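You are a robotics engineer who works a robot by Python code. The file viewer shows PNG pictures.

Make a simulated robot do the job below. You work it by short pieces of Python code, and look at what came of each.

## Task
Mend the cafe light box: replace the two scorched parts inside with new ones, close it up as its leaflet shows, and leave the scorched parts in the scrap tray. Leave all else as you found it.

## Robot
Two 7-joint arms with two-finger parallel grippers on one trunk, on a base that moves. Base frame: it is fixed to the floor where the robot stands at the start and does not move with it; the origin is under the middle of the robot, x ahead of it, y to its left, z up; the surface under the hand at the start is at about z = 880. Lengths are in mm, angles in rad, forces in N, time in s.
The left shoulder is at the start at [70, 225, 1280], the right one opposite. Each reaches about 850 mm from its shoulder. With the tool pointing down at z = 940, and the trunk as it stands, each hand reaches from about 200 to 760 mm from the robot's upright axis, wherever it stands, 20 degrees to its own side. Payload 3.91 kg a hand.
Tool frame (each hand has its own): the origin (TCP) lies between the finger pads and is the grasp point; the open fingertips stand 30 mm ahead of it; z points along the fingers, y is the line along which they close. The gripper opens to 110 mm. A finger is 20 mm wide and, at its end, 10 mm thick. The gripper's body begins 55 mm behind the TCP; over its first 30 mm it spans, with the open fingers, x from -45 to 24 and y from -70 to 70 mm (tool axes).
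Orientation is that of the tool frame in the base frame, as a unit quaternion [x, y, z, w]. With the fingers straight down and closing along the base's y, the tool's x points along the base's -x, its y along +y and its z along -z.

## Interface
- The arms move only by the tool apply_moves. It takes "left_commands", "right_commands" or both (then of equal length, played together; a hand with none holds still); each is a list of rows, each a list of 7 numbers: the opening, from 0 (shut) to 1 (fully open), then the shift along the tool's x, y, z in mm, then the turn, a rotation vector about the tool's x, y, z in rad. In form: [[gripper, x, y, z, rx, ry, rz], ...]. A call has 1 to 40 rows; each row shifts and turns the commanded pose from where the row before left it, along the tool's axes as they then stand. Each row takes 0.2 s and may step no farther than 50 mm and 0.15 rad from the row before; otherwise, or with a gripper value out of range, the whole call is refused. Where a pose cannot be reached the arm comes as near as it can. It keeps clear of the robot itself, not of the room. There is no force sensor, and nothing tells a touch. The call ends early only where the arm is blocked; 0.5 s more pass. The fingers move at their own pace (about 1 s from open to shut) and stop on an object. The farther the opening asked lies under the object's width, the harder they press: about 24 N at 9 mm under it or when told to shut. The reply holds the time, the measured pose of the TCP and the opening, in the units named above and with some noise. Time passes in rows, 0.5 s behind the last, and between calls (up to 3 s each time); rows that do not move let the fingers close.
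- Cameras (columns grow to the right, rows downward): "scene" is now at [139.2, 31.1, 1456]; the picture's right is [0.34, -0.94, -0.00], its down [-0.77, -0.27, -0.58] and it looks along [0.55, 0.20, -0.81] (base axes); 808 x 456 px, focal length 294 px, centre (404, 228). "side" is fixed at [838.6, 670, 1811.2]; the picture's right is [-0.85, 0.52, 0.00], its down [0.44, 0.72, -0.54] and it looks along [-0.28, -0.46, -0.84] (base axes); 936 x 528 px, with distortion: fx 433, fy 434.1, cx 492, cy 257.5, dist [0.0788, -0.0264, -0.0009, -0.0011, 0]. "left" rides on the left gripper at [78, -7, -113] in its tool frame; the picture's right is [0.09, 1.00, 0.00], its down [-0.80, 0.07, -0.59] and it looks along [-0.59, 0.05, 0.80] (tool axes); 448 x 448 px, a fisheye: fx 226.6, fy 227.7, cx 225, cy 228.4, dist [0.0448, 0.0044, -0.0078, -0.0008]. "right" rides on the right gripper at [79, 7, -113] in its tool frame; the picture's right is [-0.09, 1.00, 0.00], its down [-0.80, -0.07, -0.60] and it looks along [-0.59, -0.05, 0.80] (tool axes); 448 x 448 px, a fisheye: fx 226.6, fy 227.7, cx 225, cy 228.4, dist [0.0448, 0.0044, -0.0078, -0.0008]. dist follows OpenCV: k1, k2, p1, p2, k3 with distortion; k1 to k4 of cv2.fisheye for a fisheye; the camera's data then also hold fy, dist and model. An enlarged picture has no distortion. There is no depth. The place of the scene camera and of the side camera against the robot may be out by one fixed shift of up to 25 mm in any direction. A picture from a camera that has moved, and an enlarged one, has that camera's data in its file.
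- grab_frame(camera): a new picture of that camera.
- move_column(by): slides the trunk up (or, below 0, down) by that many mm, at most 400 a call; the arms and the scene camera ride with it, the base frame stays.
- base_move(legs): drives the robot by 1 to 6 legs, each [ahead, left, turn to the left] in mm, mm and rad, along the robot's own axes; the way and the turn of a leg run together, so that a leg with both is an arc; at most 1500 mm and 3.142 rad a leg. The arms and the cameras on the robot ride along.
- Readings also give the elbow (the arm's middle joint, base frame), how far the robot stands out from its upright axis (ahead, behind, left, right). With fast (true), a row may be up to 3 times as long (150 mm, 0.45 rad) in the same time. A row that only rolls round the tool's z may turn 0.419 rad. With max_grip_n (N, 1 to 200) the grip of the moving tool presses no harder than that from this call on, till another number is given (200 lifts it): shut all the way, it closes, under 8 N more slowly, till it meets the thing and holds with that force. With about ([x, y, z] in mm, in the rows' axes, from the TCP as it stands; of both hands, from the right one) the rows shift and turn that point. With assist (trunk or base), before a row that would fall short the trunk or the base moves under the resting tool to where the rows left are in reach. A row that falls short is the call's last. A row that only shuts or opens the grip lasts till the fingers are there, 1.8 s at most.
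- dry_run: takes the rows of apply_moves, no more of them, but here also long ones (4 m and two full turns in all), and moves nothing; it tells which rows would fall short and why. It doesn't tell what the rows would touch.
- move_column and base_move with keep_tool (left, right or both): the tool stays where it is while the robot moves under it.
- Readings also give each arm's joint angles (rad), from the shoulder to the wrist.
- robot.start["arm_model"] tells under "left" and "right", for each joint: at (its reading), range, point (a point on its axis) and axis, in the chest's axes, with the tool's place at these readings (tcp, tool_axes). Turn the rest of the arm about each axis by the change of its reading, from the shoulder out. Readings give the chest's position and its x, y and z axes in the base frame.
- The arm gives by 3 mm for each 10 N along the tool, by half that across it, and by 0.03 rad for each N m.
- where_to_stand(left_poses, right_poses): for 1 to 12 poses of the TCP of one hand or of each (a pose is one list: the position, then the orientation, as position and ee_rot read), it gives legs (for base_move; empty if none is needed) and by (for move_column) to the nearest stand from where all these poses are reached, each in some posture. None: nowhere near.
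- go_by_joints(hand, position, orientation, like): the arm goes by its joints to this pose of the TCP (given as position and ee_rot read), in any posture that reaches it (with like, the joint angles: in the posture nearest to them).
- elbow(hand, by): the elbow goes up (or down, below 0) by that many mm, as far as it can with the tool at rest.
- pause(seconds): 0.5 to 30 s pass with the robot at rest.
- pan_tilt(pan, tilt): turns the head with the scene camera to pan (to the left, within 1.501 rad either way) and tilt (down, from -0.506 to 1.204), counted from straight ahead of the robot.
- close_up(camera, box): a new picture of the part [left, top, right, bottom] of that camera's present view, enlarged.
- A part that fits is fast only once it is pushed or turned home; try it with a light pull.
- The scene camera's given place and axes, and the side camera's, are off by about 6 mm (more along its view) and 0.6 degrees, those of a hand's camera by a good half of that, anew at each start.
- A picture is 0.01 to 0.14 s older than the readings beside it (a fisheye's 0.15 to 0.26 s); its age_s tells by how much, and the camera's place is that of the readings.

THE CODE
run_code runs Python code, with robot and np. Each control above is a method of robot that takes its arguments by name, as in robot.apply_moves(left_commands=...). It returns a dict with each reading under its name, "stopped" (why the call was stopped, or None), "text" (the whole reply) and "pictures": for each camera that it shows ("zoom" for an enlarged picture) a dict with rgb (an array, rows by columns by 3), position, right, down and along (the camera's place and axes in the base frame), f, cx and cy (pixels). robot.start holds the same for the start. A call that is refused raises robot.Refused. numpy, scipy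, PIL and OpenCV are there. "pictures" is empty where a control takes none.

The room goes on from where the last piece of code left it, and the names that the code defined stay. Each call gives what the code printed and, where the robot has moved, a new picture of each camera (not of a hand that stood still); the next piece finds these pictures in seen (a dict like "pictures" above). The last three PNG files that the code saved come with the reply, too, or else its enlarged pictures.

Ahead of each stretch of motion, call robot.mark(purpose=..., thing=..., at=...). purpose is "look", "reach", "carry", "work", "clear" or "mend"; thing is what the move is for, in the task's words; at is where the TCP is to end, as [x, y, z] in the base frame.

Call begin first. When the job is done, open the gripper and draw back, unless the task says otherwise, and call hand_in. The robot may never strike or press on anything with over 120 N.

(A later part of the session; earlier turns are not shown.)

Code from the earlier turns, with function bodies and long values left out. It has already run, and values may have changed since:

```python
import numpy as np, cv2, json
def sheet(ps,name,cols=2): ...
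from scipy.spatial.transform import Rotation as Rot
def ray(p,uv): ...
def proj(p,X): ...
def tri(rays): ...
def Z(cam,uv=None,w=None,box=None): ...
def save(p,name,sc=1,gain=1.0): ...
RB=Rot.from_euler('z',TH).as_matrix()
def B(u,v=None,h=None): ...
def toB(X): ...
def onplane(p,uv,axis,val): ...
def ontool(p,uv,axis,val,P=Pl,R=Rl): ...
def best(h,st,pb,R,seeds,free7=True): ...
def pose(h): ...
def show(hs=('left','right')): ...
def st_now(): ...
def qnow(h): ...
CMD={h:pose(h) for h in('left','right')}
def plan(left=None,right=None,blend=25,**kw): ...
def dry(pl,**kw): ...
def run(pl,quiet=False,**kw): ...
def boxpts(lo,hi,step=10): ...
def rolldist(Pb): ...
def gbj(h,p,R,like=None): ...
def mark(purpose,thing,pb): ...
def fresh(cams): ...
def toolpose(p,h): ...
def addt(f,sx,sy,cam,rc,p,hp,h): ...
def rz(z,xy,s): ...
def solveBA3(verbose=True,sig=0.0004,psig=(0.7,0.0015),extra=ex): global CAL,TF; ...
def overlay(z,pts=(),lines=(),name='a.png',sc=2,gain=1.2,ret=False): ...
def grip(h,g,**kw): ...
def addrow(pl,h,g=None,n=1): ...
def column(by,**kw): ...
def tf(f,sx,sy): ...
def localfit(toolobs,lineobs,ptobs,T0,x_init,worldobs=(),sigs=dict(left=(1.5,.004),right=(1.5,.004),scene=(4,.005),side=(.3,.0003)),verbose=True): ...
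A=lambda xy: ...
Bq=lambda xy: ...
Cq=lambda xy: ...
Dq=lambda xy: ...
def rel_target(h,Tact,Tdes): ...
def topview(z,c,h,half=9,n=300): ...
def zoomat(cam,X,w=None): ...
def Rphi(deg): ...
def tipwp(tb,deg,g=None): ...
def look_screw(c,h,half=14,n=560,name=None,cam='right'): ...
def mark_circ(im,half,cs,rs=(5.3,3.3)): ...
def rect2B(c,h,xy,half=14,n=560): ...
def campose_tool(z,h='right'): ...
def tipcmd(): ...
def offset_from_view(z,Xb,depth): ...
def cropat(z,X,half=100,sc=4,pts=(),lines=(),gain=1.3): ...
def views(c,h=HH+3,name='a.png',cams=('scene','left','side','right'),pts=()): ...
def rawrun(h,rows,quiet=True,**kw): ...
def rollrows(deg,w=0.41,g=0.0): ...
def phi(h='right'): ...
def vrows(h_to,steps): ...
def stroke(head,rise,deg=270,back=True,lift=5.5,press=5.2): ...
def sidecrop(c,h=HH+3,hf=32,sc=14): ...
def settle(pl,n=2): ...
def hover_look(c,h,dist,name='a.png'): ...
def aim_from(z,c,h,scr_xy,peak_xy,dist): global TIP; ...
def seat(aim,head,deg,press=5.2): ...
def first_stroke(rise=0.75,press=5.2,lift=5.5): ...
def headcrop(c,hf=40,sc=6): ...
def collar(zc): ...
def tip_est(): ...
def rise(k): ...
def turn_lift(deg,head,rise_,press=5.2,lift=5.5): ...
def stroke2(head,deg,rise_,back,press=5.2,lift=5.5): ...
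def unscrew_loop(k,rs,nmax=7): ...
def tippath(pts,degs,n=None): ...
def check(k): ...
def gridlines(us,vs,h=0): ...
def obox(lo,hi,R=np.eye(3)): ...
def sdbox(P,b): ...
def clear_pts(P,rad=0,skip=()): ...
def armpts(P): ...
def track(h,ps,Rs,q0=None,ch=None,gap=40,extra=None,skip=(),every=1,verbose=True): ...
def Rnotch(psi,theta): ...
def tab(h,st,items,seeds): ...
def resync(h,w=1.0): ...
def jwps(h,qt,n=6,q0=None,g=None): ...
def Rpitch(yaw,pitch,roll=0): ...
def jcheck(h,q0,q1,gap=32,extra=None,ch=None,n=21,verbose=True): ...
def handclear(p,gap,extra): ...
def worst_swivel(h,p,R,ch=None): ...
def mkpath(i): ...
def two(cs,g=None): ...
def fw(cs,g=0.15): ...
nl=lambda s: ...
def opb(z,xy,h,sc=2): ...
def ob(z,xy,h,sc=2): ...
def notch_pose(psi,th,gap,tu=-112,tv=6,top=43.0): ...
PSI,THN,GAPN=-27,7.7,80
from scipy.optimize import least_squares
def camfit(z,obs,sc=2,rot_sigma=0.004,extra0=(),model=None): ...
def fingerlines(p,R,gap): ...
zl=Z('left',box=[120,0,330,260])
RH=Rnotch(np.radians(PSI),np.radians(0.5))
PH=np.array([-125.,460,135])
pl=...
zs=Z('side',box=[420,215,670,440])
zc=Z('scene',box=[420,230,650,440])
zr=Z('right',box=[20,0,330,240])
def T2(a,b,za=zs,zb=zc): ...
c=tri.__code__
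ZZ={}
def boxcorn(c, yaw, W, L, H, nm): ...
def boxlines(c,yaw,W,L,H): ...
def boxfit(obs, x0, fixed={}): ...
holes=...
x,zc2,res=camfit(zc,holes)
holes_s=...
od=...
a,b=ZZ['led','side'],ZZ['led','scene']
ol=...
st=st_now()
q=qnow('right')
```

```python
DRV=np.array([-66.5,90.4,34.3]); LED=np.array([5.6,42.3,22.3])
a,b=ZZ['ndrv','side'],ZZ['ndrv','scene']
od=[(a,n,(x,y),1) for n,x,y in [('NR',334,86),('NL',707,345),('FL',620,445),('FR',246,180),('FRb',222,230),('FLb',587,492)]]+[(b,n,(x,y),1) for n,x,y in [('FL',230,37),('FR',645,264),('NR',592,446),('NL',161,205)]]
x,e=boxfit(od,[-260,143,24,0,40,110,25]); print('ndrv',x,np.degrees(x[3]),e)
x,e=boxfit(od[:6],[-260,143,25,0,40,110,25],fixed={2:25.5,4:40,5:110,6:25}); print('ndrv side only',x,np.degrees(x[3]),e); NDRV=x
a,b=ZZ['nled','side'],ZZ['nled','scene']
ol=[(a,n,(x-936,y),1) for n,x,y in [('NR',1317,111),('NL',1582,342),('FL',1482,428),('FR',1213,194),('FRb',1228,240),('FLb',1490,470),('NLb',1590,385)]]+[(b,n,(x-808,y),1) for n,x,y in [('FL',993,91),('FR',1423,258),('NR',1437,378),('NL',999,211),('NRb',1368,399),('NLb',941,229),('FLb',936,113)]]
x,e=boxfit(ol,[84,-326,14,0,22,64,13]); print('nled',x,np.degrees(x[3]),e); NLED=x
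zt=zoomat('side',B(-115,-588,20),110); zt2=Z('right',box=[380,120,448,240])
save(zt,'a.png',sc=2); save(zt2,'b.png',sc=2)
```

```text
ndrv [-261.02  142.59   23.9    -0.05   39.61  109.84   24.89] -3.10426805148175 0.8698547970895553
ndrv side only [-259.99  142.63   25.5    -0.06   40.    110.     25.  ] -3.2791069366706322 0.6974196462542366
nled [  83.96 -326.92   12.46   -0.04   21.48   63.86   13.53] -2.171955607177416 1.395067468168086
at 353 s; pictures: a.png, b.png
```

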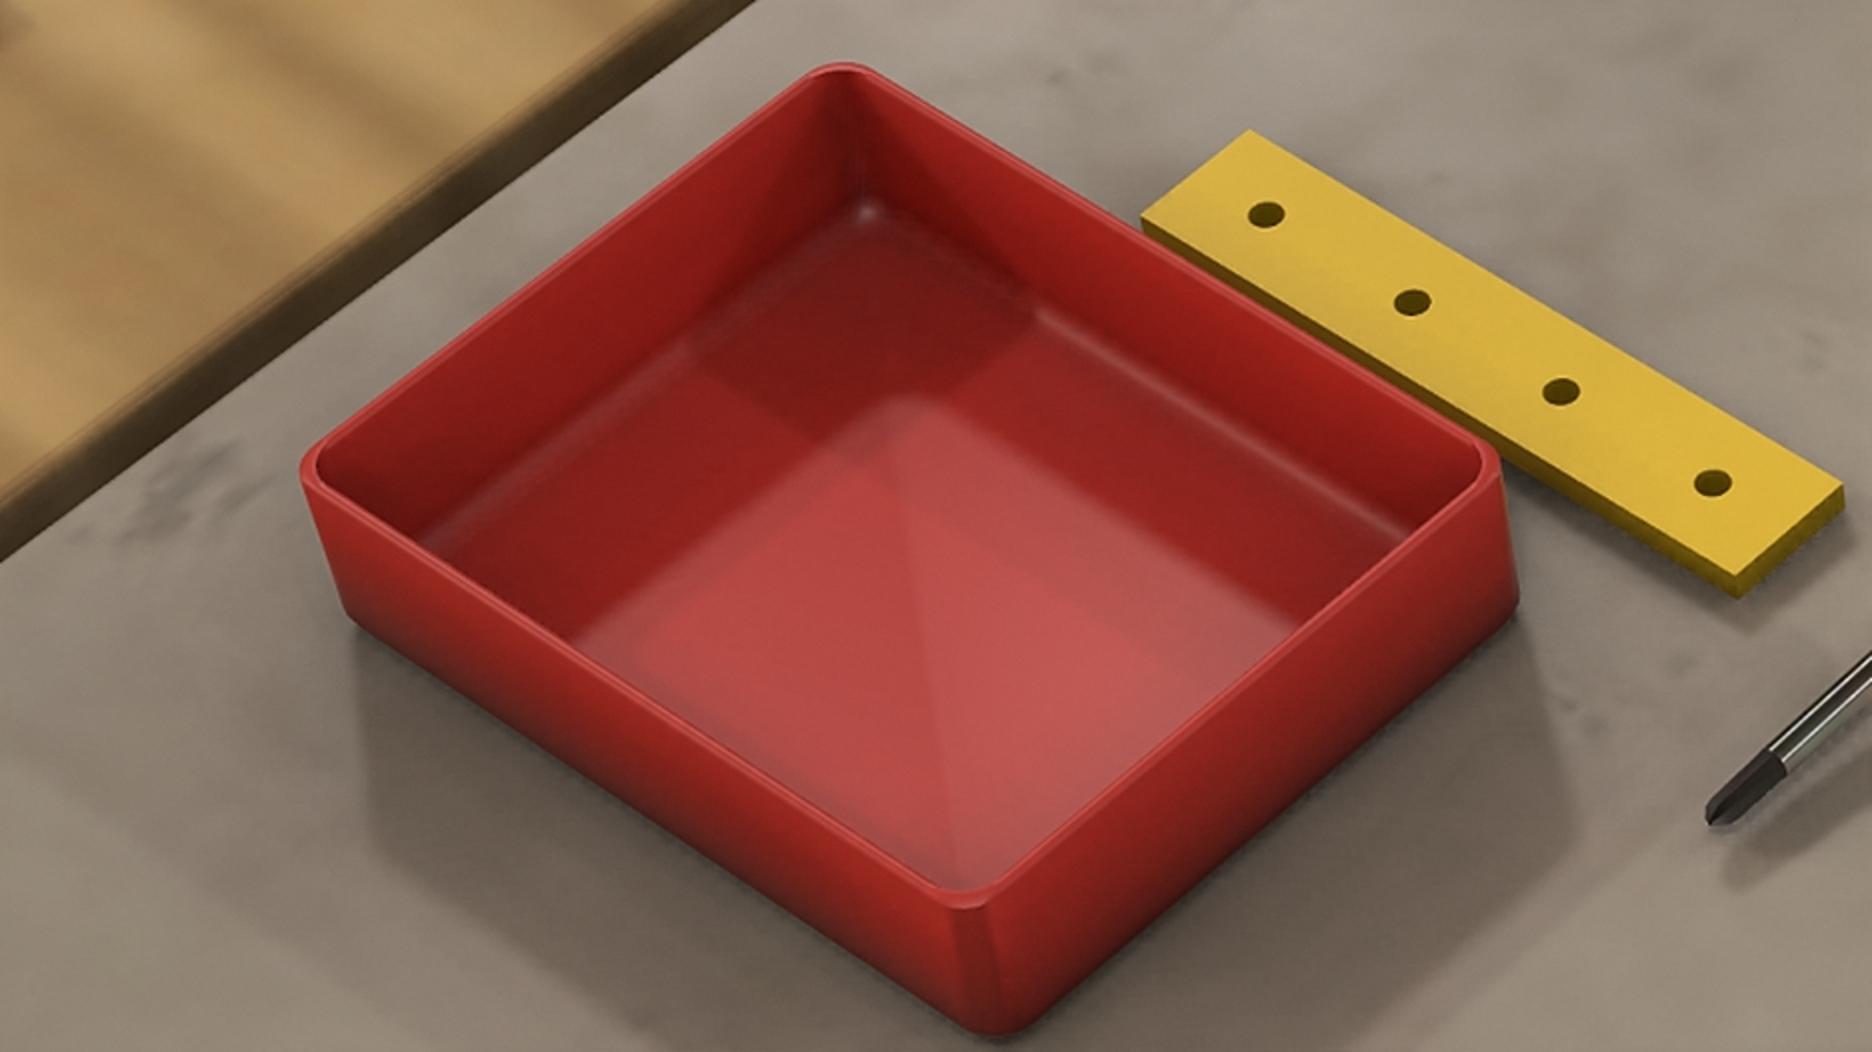

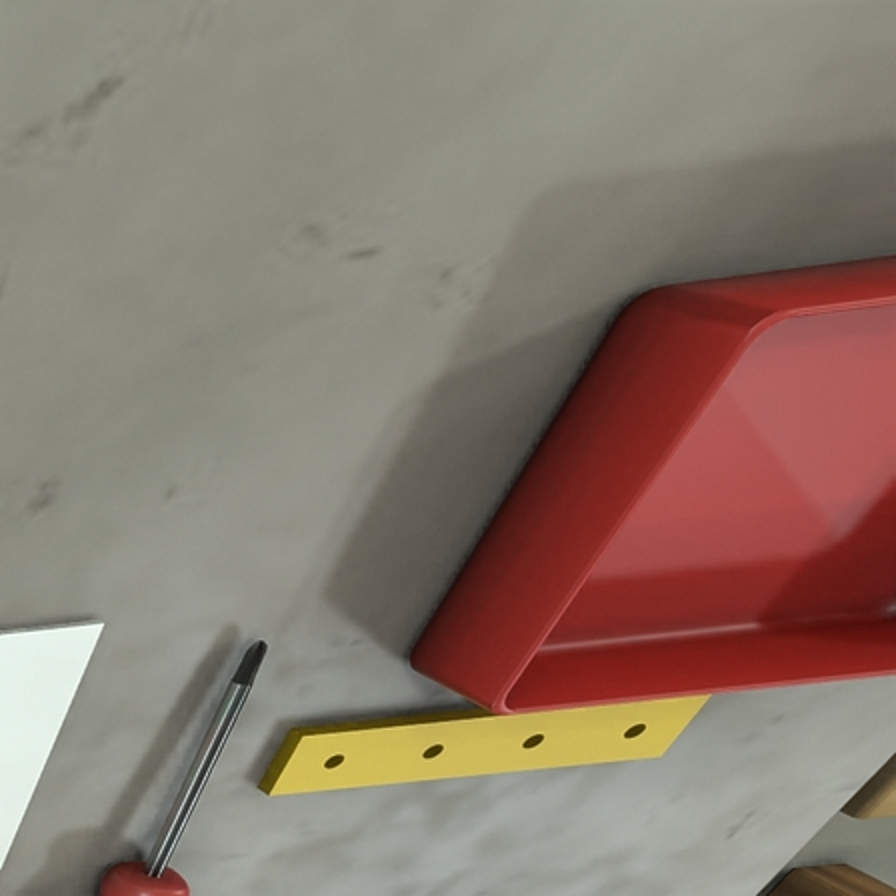

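```python
print('tri NL',toB(tri([ray(zt,np.array((1492,462))/2),ray(zt2,np.array((500,709))/2)])[0]),'FL',toB(tri([ray(zt,np.array((968,900))/2),ray(zt2,np.array((765,318))/2)])[0]))
for h in (35,40):
    print(h,[onplane(zt,np.array(xy)/2,2,h).round(1) for xy in [(400,528),(880,858),(1060,848),(1440,510),(1420,408),(920,108),(780,100),(370,412)]])
print('floor near/right',[onplane(zt,np.array(xy)/2,2,4).round(1) for xy in [(1050,318),(1400,535),(440,548),(800,250)]])
print('foot',[onplane(zt,np.array(xy)/2,2,0).round(1) for xy in [(500,715),(900,985),(1100,975),(1480,645)]])
```

```text
tri NL [-178.71 -514.97   34.96] FL [ -54.7  -508.42   35.07]
35 [array([ -49.9, -640.5,   35. ]), array([ -52.5, -526.3,   35. ]), array([ -72.9, -506.2,   35. ]), array([-165.6, -513.7,   35. ]), array([-180.1, -533.1,   35. ]), array([-174.4, -650. ,   35. ]), array([-159.9, -669.7,   35. ]), array([ -64.1, -664.9,   35. ])]
40 [array([ -47.4, -635.8,   40. ]), array([ -50. , -522.3,   40. ]), array([ -70.3, -502.2,   40. ]), array([-162.5, -509.7,   40. ]), array([-176.8, -528.9,   40. ]), array([-171.2, -645.2,   40. ]), array([-156.8, -664.8,   40. ]), array([ -61.6, -660.1,   40. ])]
floor near/right [array([-173.1, -623.1,    4. ]), array([-176.5, -539.4,    4. ]), array([ -66.7, -660.9,    4. ]), array([-155.9, -668.7,    4. ])]
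foot [array([ -49.9, -627.2,    0. ]), array([ -53.4, -531.6,    0. ]), array([ -76.4, -508.4,    0. ]), array([-169.7, -513.9,    0. ])]
at 353 s; pictures: none, as the robot has not moved
```

```python
RD=Rphi(-90); print(RB.T@RD)
PD=np.array([-66.5,90.4,44.0]); TRAY_D=np.array([-134.1,-577.]); TRAY_L=np.array([-86.6,-556.5])
W1=[(B(-60,70,150),Rphi(-75),0.47),(B(*(PD+[0,0,62])),RD,0.47),(B(*(PD+[0,0,36])),RD,0.47)]
W2=[(B(*PD),RD,0.47),(B(*(PD+[0,0,70])),RD,0.2),(B(-30,-120,150),RD,0.2),(B(-40,-420,150),Rphi(-88),0.2),(B(*TRAY_D,125),Rphi(-87),0.2),(B(*TRAY_D,38),Rphi(-87),0.2)]
pl2=plan(right=W1+W2,blend=25); print(len(pl2['right']['rows'])); dry(pl2)
o=track('right',pl2['right']['ps'],pl2['right']['Rs'],gap=52,every=2,skip=('box','tray'))
pl=plan(right=W1,blend=30,vend=8); settle(pl,1)
mark('reach','scorched driver',PD); run(pl)
zr=Z('right',box=[130,60,330,260]); overlay(zr,lines=boxlines(DRV,0,40,110,25),name='a.png',sc=2,gain=1.3)
```

```text
[[ 0. -1.  0.]
 [-1. -0.  0.]
 [ 0.  0. -1.]]
33
dry 33 rows: every row is in reach
0 0.0 0.26 [ 1.9   0.95 -2.16  2.02 -1.2   0.04 -0.41] [-182. -292.  596.] arm (173, 'board') hand (125, 'board')
2 0.0 0.31 [ 1.85  0.85 -2.16  2.02 -1.15  0.01 -0.06] [-161. -272.  593.] arm (158, 'board') hand (117, 'board')
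4 0.0 0.34 [ 1.79  0.75 -2.14  2.   -1.12 -0.03  0.3 ] [-139. -248.  584.] arm (143, 'board') hand (109, 'board')
6 0.0 0.37 [ 1.73  0.65 -2.13  1.97 -1.1  -0.06  0.65] [-120. -222.  573.] arm (129, 'board') hand (97, 'board')
8 0.0 0.39 [ 1.67  0.54 -2.11  1.92 -1.08 -0.09  0.99] [-103. -193.  560.] arm (117, 'board') hand (94, 'board')
10 0.0 0.41 [ 1.57  0.44 -2.1   1.84 -1.05 -0.14  1.29] [ -93. -166.  533.] arm (105, 'board') hand (97, 'table')
12 0.0 0.46 [ 1.37  0.39 -2.08  1.67 -1.01 -0.24  1.31] [ -95. -151.  480.] arm (98, 'board') hand (34, 'table')
14 0.0 0.41 [ 1.54  0.56 -2.09  1.86 -1.06 -0.17  1.31] [-107. -199.  527.] arm (99, 'board') hand (92, 'table')
16 0.0 0.39 [ 1.58  0.84 -2.1   1.9  -1.08 -0.15  1.08] [-152. -267.  538.] arm (114, 'board') hand (106, 'board')
18 0.0 0.36 [ 1.61  1.07 -2.08  1.86 -1.11 -0.11  0.81] [-205. -315.  542.] arm (127, 'board') hand (113, 'board')
20 0.0 0.34 [ 1.59  1.27 -2.04  1.77 -1.13 -0.08  0.52] [-257. -344.  538.] arm (122, 'board') hand (108, 'board')
22 0.0 0.33 [ 1.55  1.39 -1.98  1.61 -1.14 -0.02  0.24] [-290. -356.  536.] arm (116, 'board') hand (101, 'board')
24 0.0 0.33 [ 1.51  1.42 -1.95  1.35 -1.13  0.09 -0.02] [-298. -358.  534.] arm (110, 'board') hand (95, 'board')
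26 0.0 0.37 [ 1.42  1.44 -1.93  1.12 -1.09  0.2  -0.26] [-306. -360.  530.] arm (96, 'board') hand (83, 'board')
28 0.0 0.44 [ 1.27  1.41 -1.93  0.83 -1.02  0.39 -0.46] [-300. -358.  519.] arm (117, 'board') hand (100, 'table')
30 0.0 0.49 [ 1.    1.23 -1.97  0.53 -0.8   0.64 -0.39] [-267. -339.  475.] arm (91, 'board') hand (48, 'table')
32 0.1 0.35 [ 0.86  1.1  -2.1   0.38 -0.53  0.79 -0.15] [-255. -322.  439.] arm (48, 'board') hand (8, 'table')
right err (array([0.7, 0. , 2.6]), array([-1.6, -1.2, -4. ]))
right tcp [-65.78  90.44  82.62] z [ 0. -0. -1.] x [-0. -1.  0.] gap 51.6 q [ 1.35  0.44 -1.97  1.72 -1.1  -0.27  1.31] elbow [ -99. -164.  473.]
base [-462.18  151.7 ] 0.054 chest [50.6, 383.4, 1420.5] t 356.6
at 357 s; pictures: scene, right, side, a.png
```

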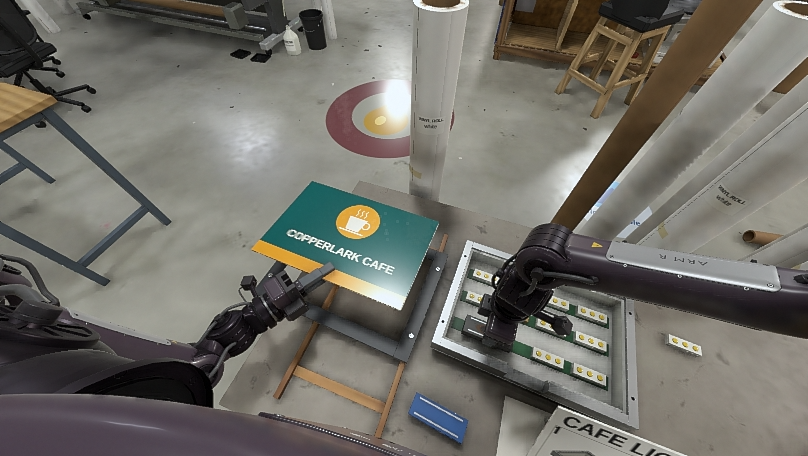

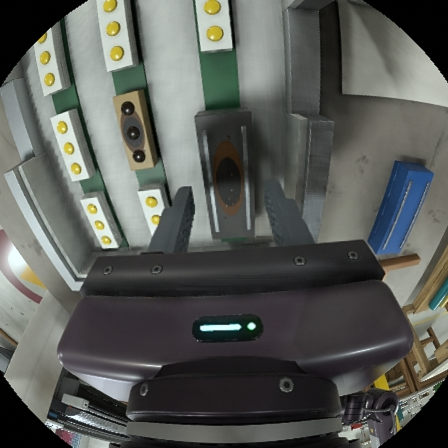

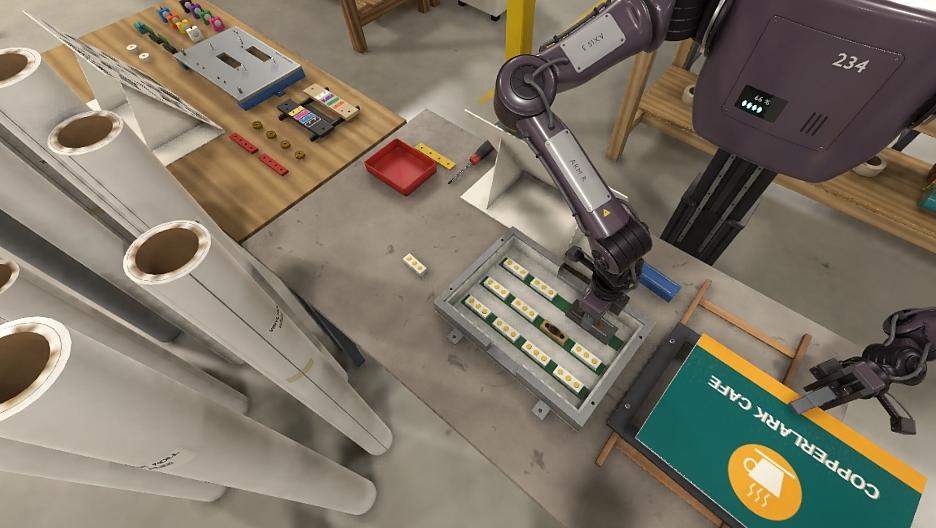

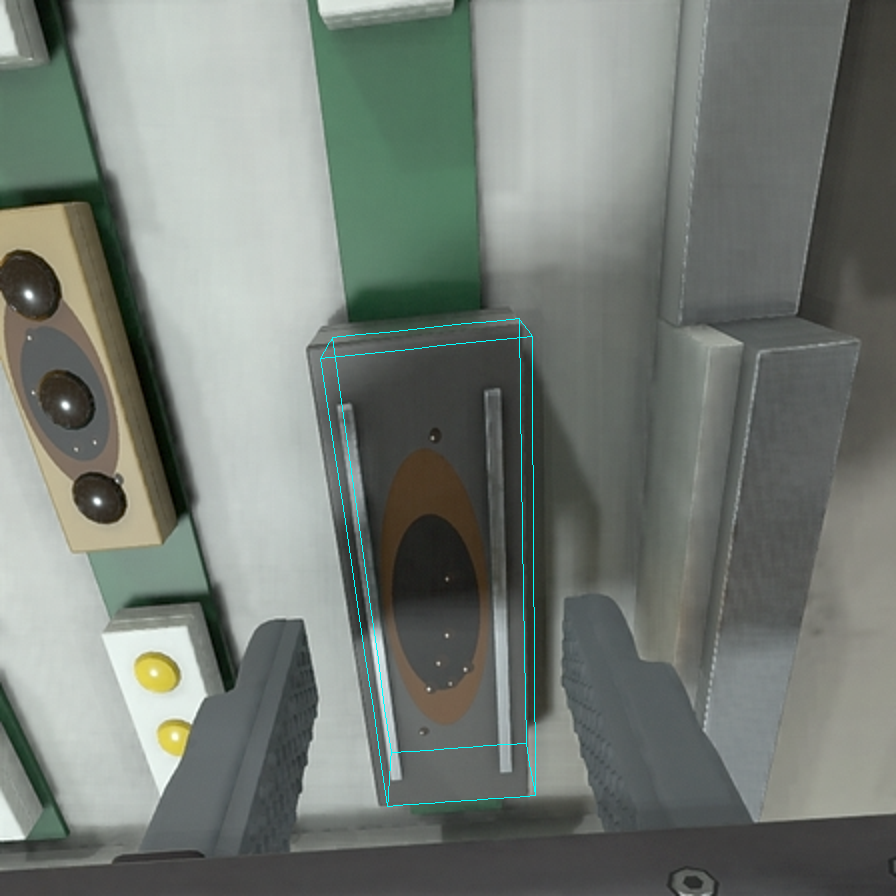

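```python
def intool(z,h,picks,dims,sc=2,x0=None,fixz=None):
    # pose of a box part (top centre, yaw) in the tool frame from one hand picture
    p,R=toolpose(robot.grab_frame(camera=h)['pictures'][h],h)
    return p,R
def part_fit(z,picks,c0,dims,sc=2,fixh=None):
    fx={4:dims[0],5:dims[1],6:dims[2]}
    if fixh is not None: fx[2]=fixh
    return boxfit([(z,n,xy,sc) for n,xy in picks],list(c0)+[0]+list(dims),fixed=fx)
pk=[('FR',(307,348)),('NR',(526,329)),('FL',(380,805)),('NL',(530,797)),('FRb',(324,327)),('NRb',(512,308))]
x,e=part_fit(zr,pk,DRV,(40,110,25)); print(x,np.degrees(x[3]),e)
x,e=part_fit(zr,pk,DRV,(40,110,25),fixh=34.3); print(x,np.degrees(x[3]),e)
for i in range(3):
    p,R=toolpose(robot.grab_frame(camera='right')['pictures']['right'],'right'); print(toB(p),np.degrees(Rot.from_matrix(R@RD.T).as_rotvec()@RB))
print(toB(zr['position']))
c=toolpose.__code__; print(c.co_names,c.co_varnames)
c=campose_tool.__code__; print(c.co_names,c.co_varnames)
c=ontool.__code__; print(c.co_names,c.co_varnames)
```

```text
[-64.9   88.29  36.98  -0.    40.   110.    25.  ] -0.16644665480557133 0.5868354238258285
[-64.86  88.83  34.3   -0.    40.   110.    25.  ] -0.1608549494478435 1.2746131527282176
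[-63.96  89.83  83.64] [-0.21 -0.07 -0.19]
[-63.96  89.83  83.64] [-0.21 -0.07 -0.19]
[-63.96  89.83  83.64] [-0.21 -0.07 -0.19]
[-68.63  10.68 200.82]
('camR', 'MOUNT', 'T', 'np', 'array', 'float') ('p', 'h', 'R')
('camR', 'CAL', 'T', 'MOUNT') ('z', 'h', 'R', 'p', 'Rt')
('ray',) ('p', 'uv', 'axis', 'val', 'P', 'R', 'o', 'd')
at 357 s; pictures: none, as the robot has not moved
```

```python
def relfit(z,h,picks,c0,dims,sc=2,fixh=None):
    p,R=toolpose(robot.grab_frame(camera=h)['pictures'][h],h)
    x,e=part_fit(z,picks,c0,dims,sc,fixh)
    t=R.T@(B(*x[:3])-p); ax=R.T@RB@np.array([-np.sin(x[3]),np.cos(x[3]),0])
    yaw=np.degrees(np.arctan2(-ax[1],-ax[0]))
    print('part in box',x[:3].round(1),round(np.degrees(x[3]),2),'rms',round(e,2),'| in tool',t.round(2),'yaw',round(yaw,2),'| tcp by cam',toB(p).round(1))
    return t,yaw,x
DRV_CMD=PD+[-0.9,-1.3,-1.0]
pl=plan(right=[(B(*DRV_CMD),RD,0.47)],vmax=14,vend=5); run(pl)
grip('right',0.2); show(('right',))
DRV_Q=qnow('right'); DRV_READ=pose('right')
DRV_REF=dict(right=Z('right',box=[130,40,330,260]),side=zoomat('side',B(-66,90,34),90))
save(DRV_REF['right'],'a.png',sc=2,gain=1.4); save(DRV_REF['side'],'b.png',sc=2,gain=1.3)
```

```text
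right err (array([0.6, 0.3, 1.6]), array([-1.2,  1.6, -4. ]))
right tcp [-66.83  89.41  44.62] z [-0. -0. -1.] x [-0. -1.  0.] gap 51.6 q [ 1.28  0.41 -2.    1.63 -1.03 -0.3   1.25] elbow [-108. -159.  452.]
base [-462.18  151.7 ] 0.054 chest [50.7, 383.4, 1420.5] t 357.6
right tcp [-66.67  89.25  44.92] z [-0. -0. -1.] x [-0. -1.  0.] gap 39.8 q [ 1.28  0.41 -2.    1.63 -1.03 -0.29  1.25] elbow [-106. -159.  454.]
base [-462.27  151.73] 0.054 chest [50.4, 383.4, 1420.5] t 358.6
at 359 s; pictures: scene, right, side, a.png, b.png
```

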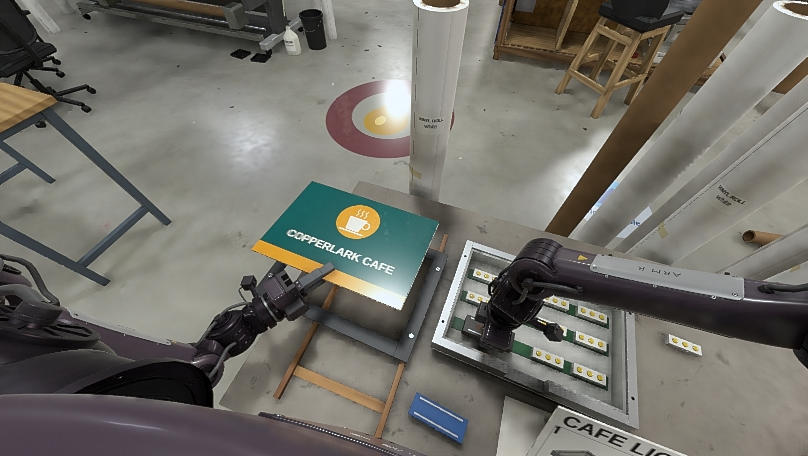

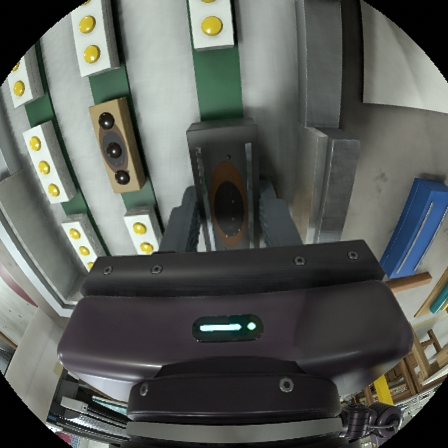

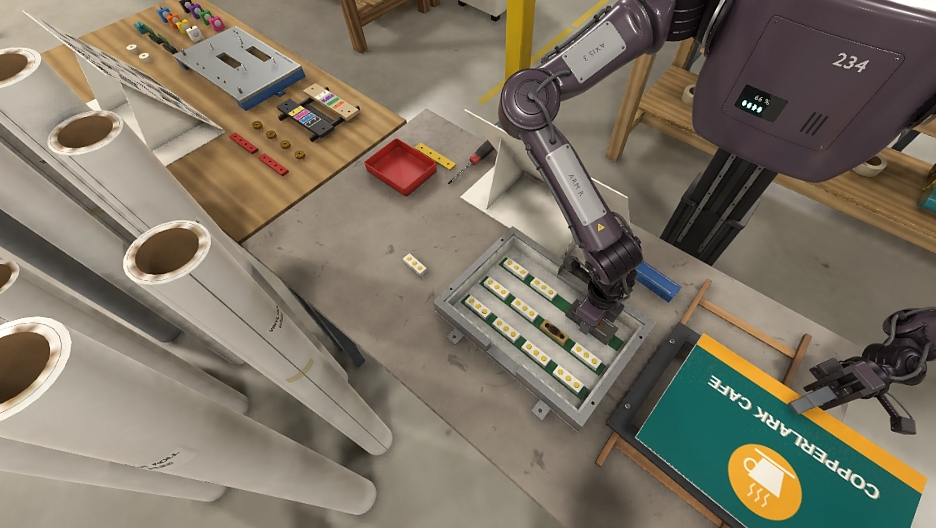

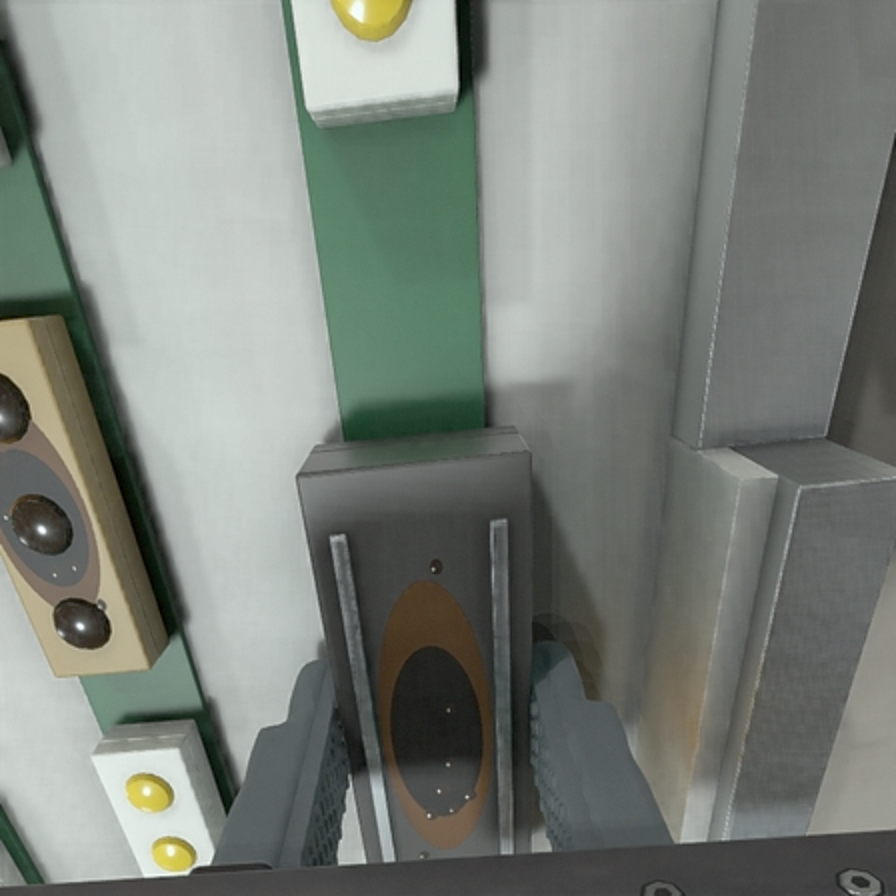

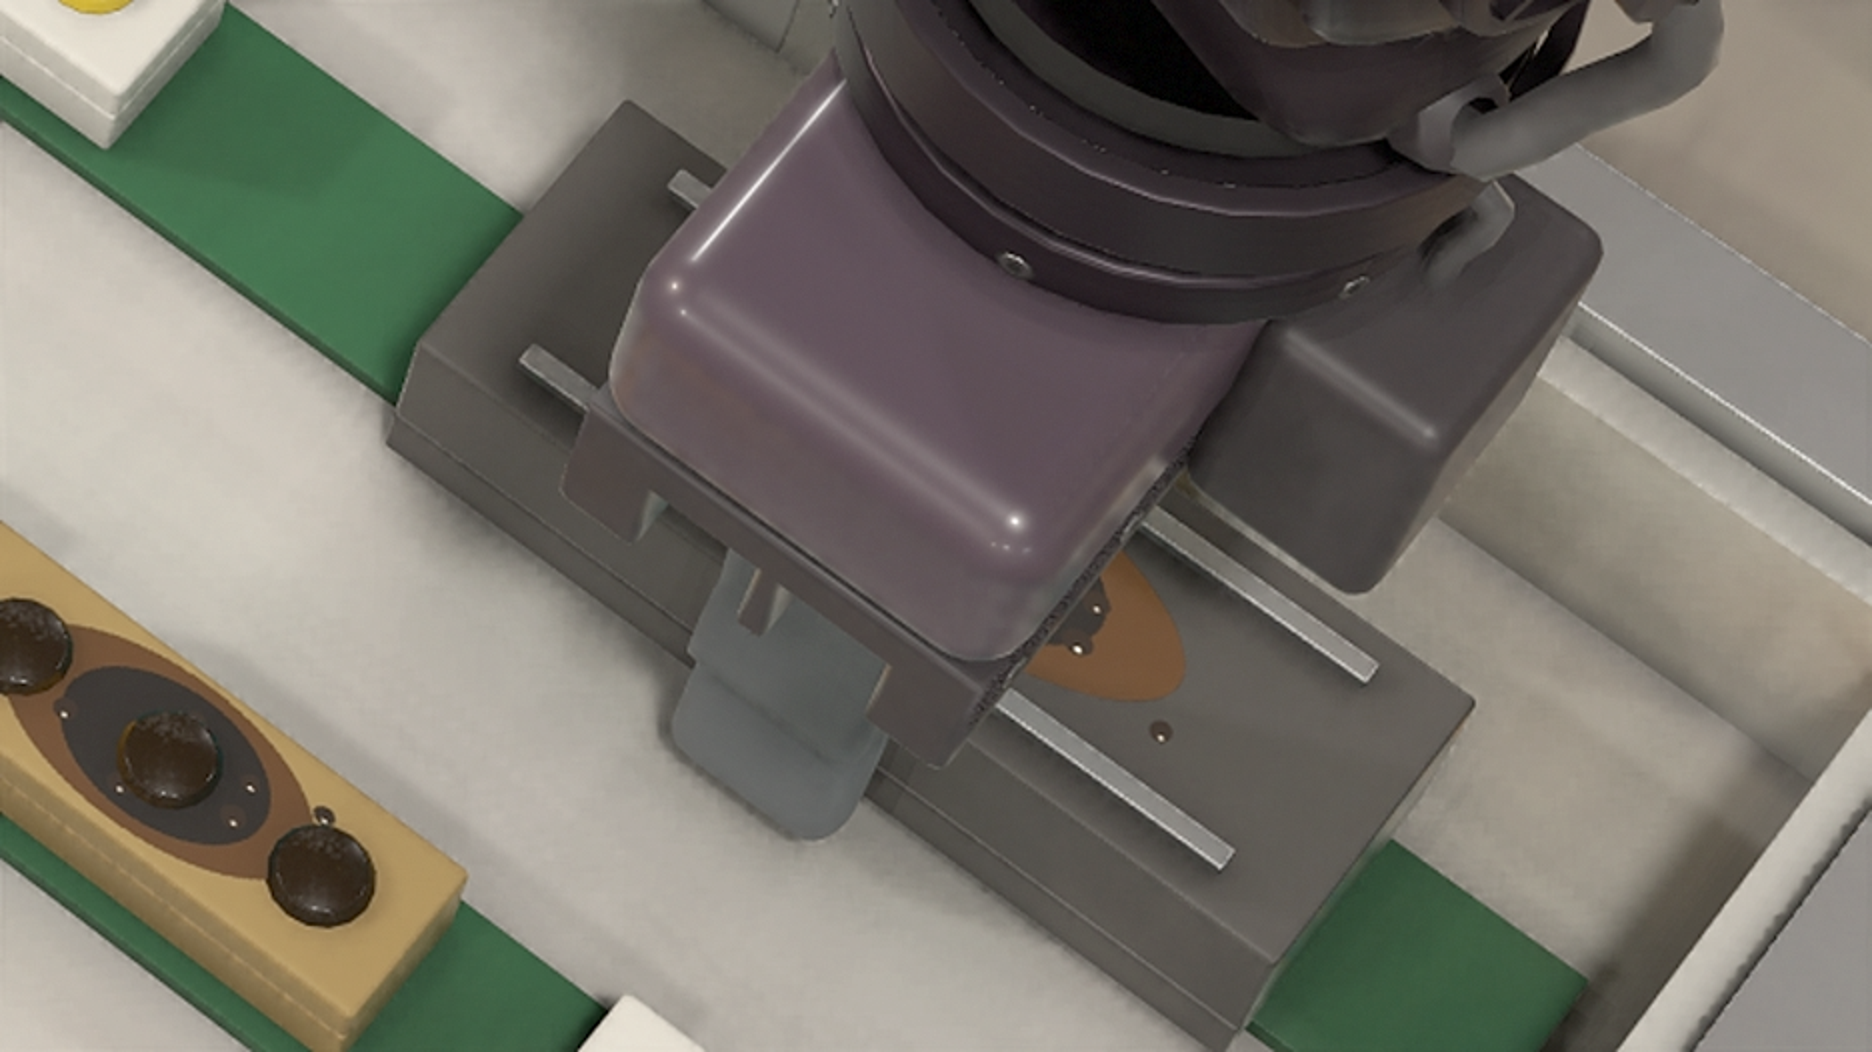

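```python
mark('work','scorched driver',DRV_CMD+[0,0,20])
pl=plan(right=[(B(*(DRV_CMD+[0,0,8])),RD,0.2)],vmax=2.5,vend=2); run(pl)
zr=Z('right',box=[130,40,330,260]); zs=zoomat('side',B(-66,90,34),90)
sheet([DRV_REF['right'],zr],'a.png'); sheet([DRV_REF['side'],zs],'b.png')
```

```text
right err (array([ 1.2, -0.2,  2.3]), array([-2.8,  0.4, -4. ]))
right tcp [-66.16  88.88  53.32] z [-0. -0. -1.] x [-0. -1.  0.] gap 39.8 q [ 1.29  0.42 -2.    1.65 -1.05 -0.3   1.26] elbow [-110. -158.  458.]
base [-462.18  151.7 ] 0.054 chest [50.7, 383.5, 1420.5] t 360.0
at 360 s; pictures: scene, right, side, a.png, b.png
```

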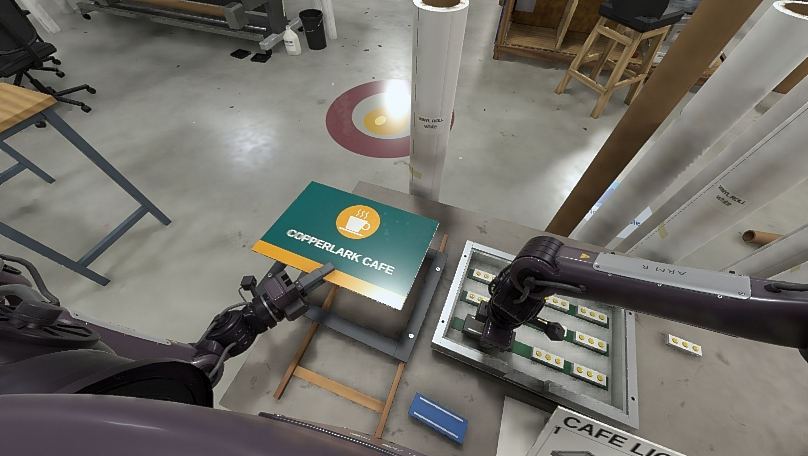

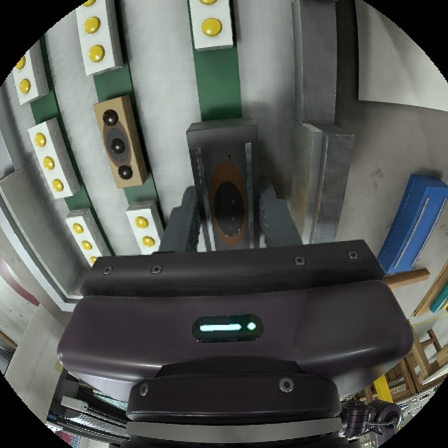

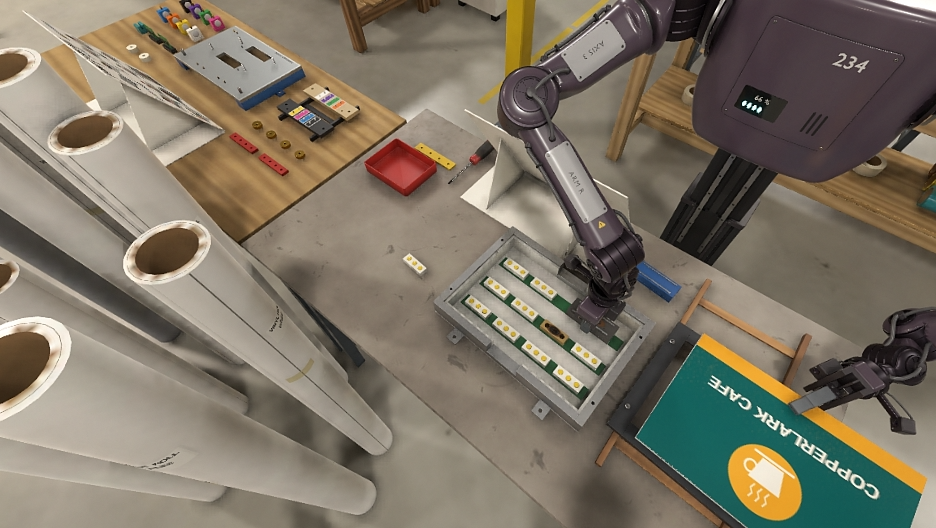

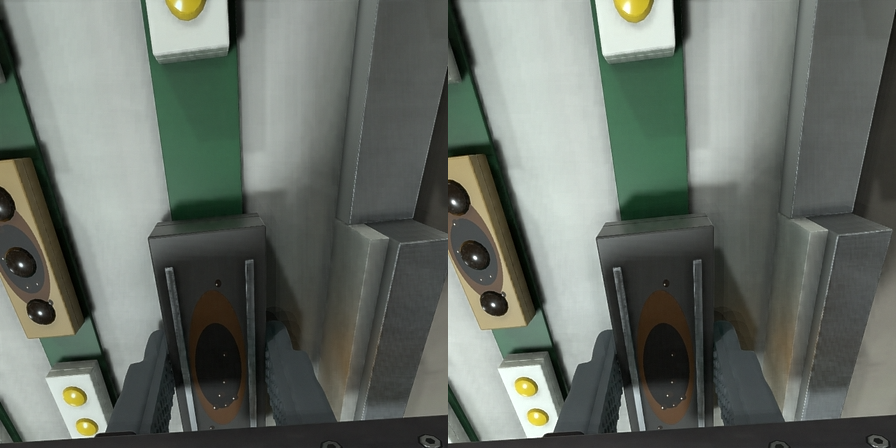

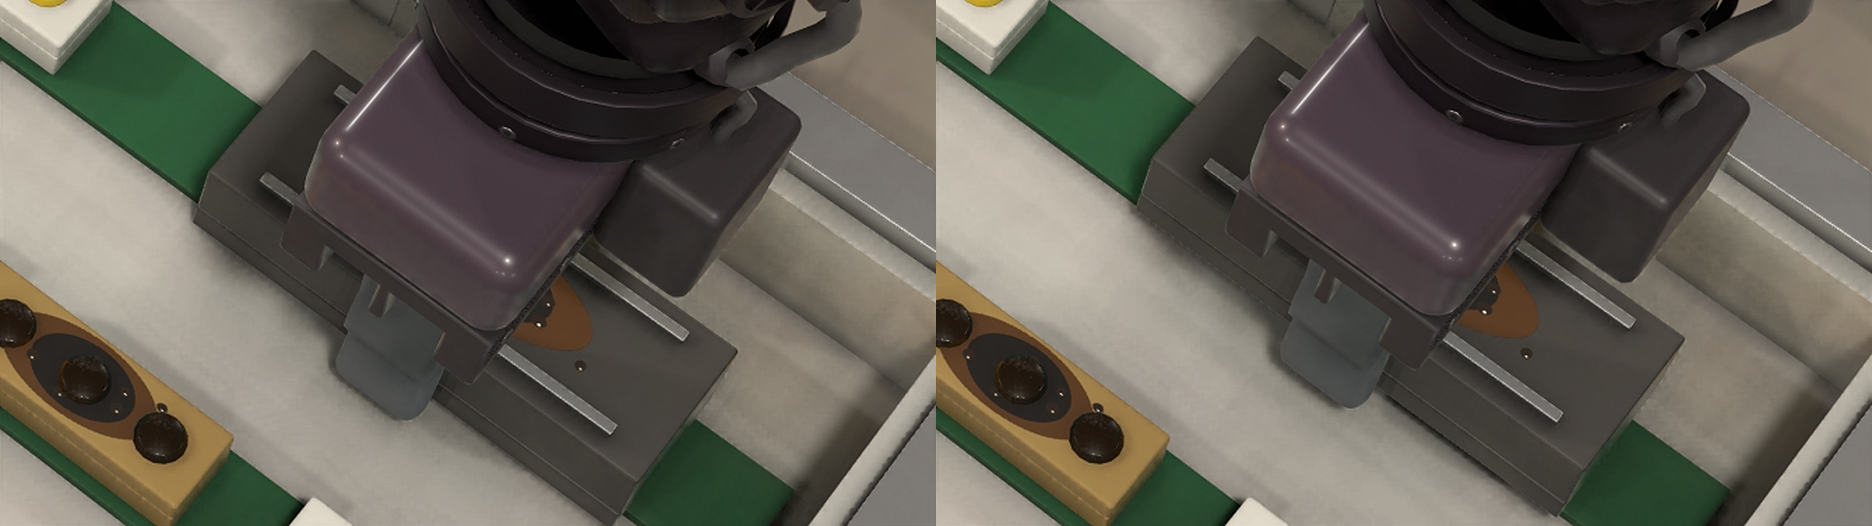

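```python
mark('carry','scorched driver',(*TRAY_D,38))
RT=Rphi(-87)
W=[(B(*(DRV_CMD+[0,0,78])),RD,0.2),(B(-45,-120,135),RD,0.2),(B(-55,-410,135),Rphi(-88),0.2),(B(*TRAY_D,112),RT,0.2),(B(*TRAY_D,47),RT,0.2)]
pl=plan(right=W,blend=30,vend=6); settle(pl,1)
print([toB(p).round(0) for p in pl['right']['ps'][:3]],[toB(p).round(0) for p in pl['right']['ps'][-7:]])
if dry(pl): run(pl)
zr=Z('right',box=[90,20,360,280]); zs=zoomat('side',B(-115,-588,20),110); zp=zoomat('side',B(-66,90,20),90)
overlay(zs,lines=boxlines((*TRAY_D,47-10),np.radians(3),40,110,25),name='a.png',sc=1.5); save(zr,'b.png',sc=2); save(zp,'c.png',sc=2)
```

```text
[array([-67.,  89.,  77.]), array([-67.,  82., 114.]), array([-62.,  41., 124.])] [array([-104., -513.,  121.]), array([-121., -549.,  116.]), array([-133., -574.,   99.]), array([-134., -577.,   74.]), array([-134., -577.,   57.]), array([-134., -577.,   47.]), array([-134., -577.,   47.])]
dry 22 rows: every row is in reach
right err (array([-1.5, -0.8,  1.2]), array([ 2.8, -0.4,  2.5]))
right tcp [-135.57 -577.84   48.22] z [ 0.  0. -1.] x [ 0.06 -1.   -0.  ] gap 39.8 q [ 0.93  1.17 -2.09  0.48 -0.59  0.74 -0.21] elbow [-264. -334.  457.]
base [-462.18  151.7 ] 0.054 chest [50.4, 380.1, 1422.7] t 365.5
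at 366 s; pictures: scene, right, side, a.png, b.png, c.png
```

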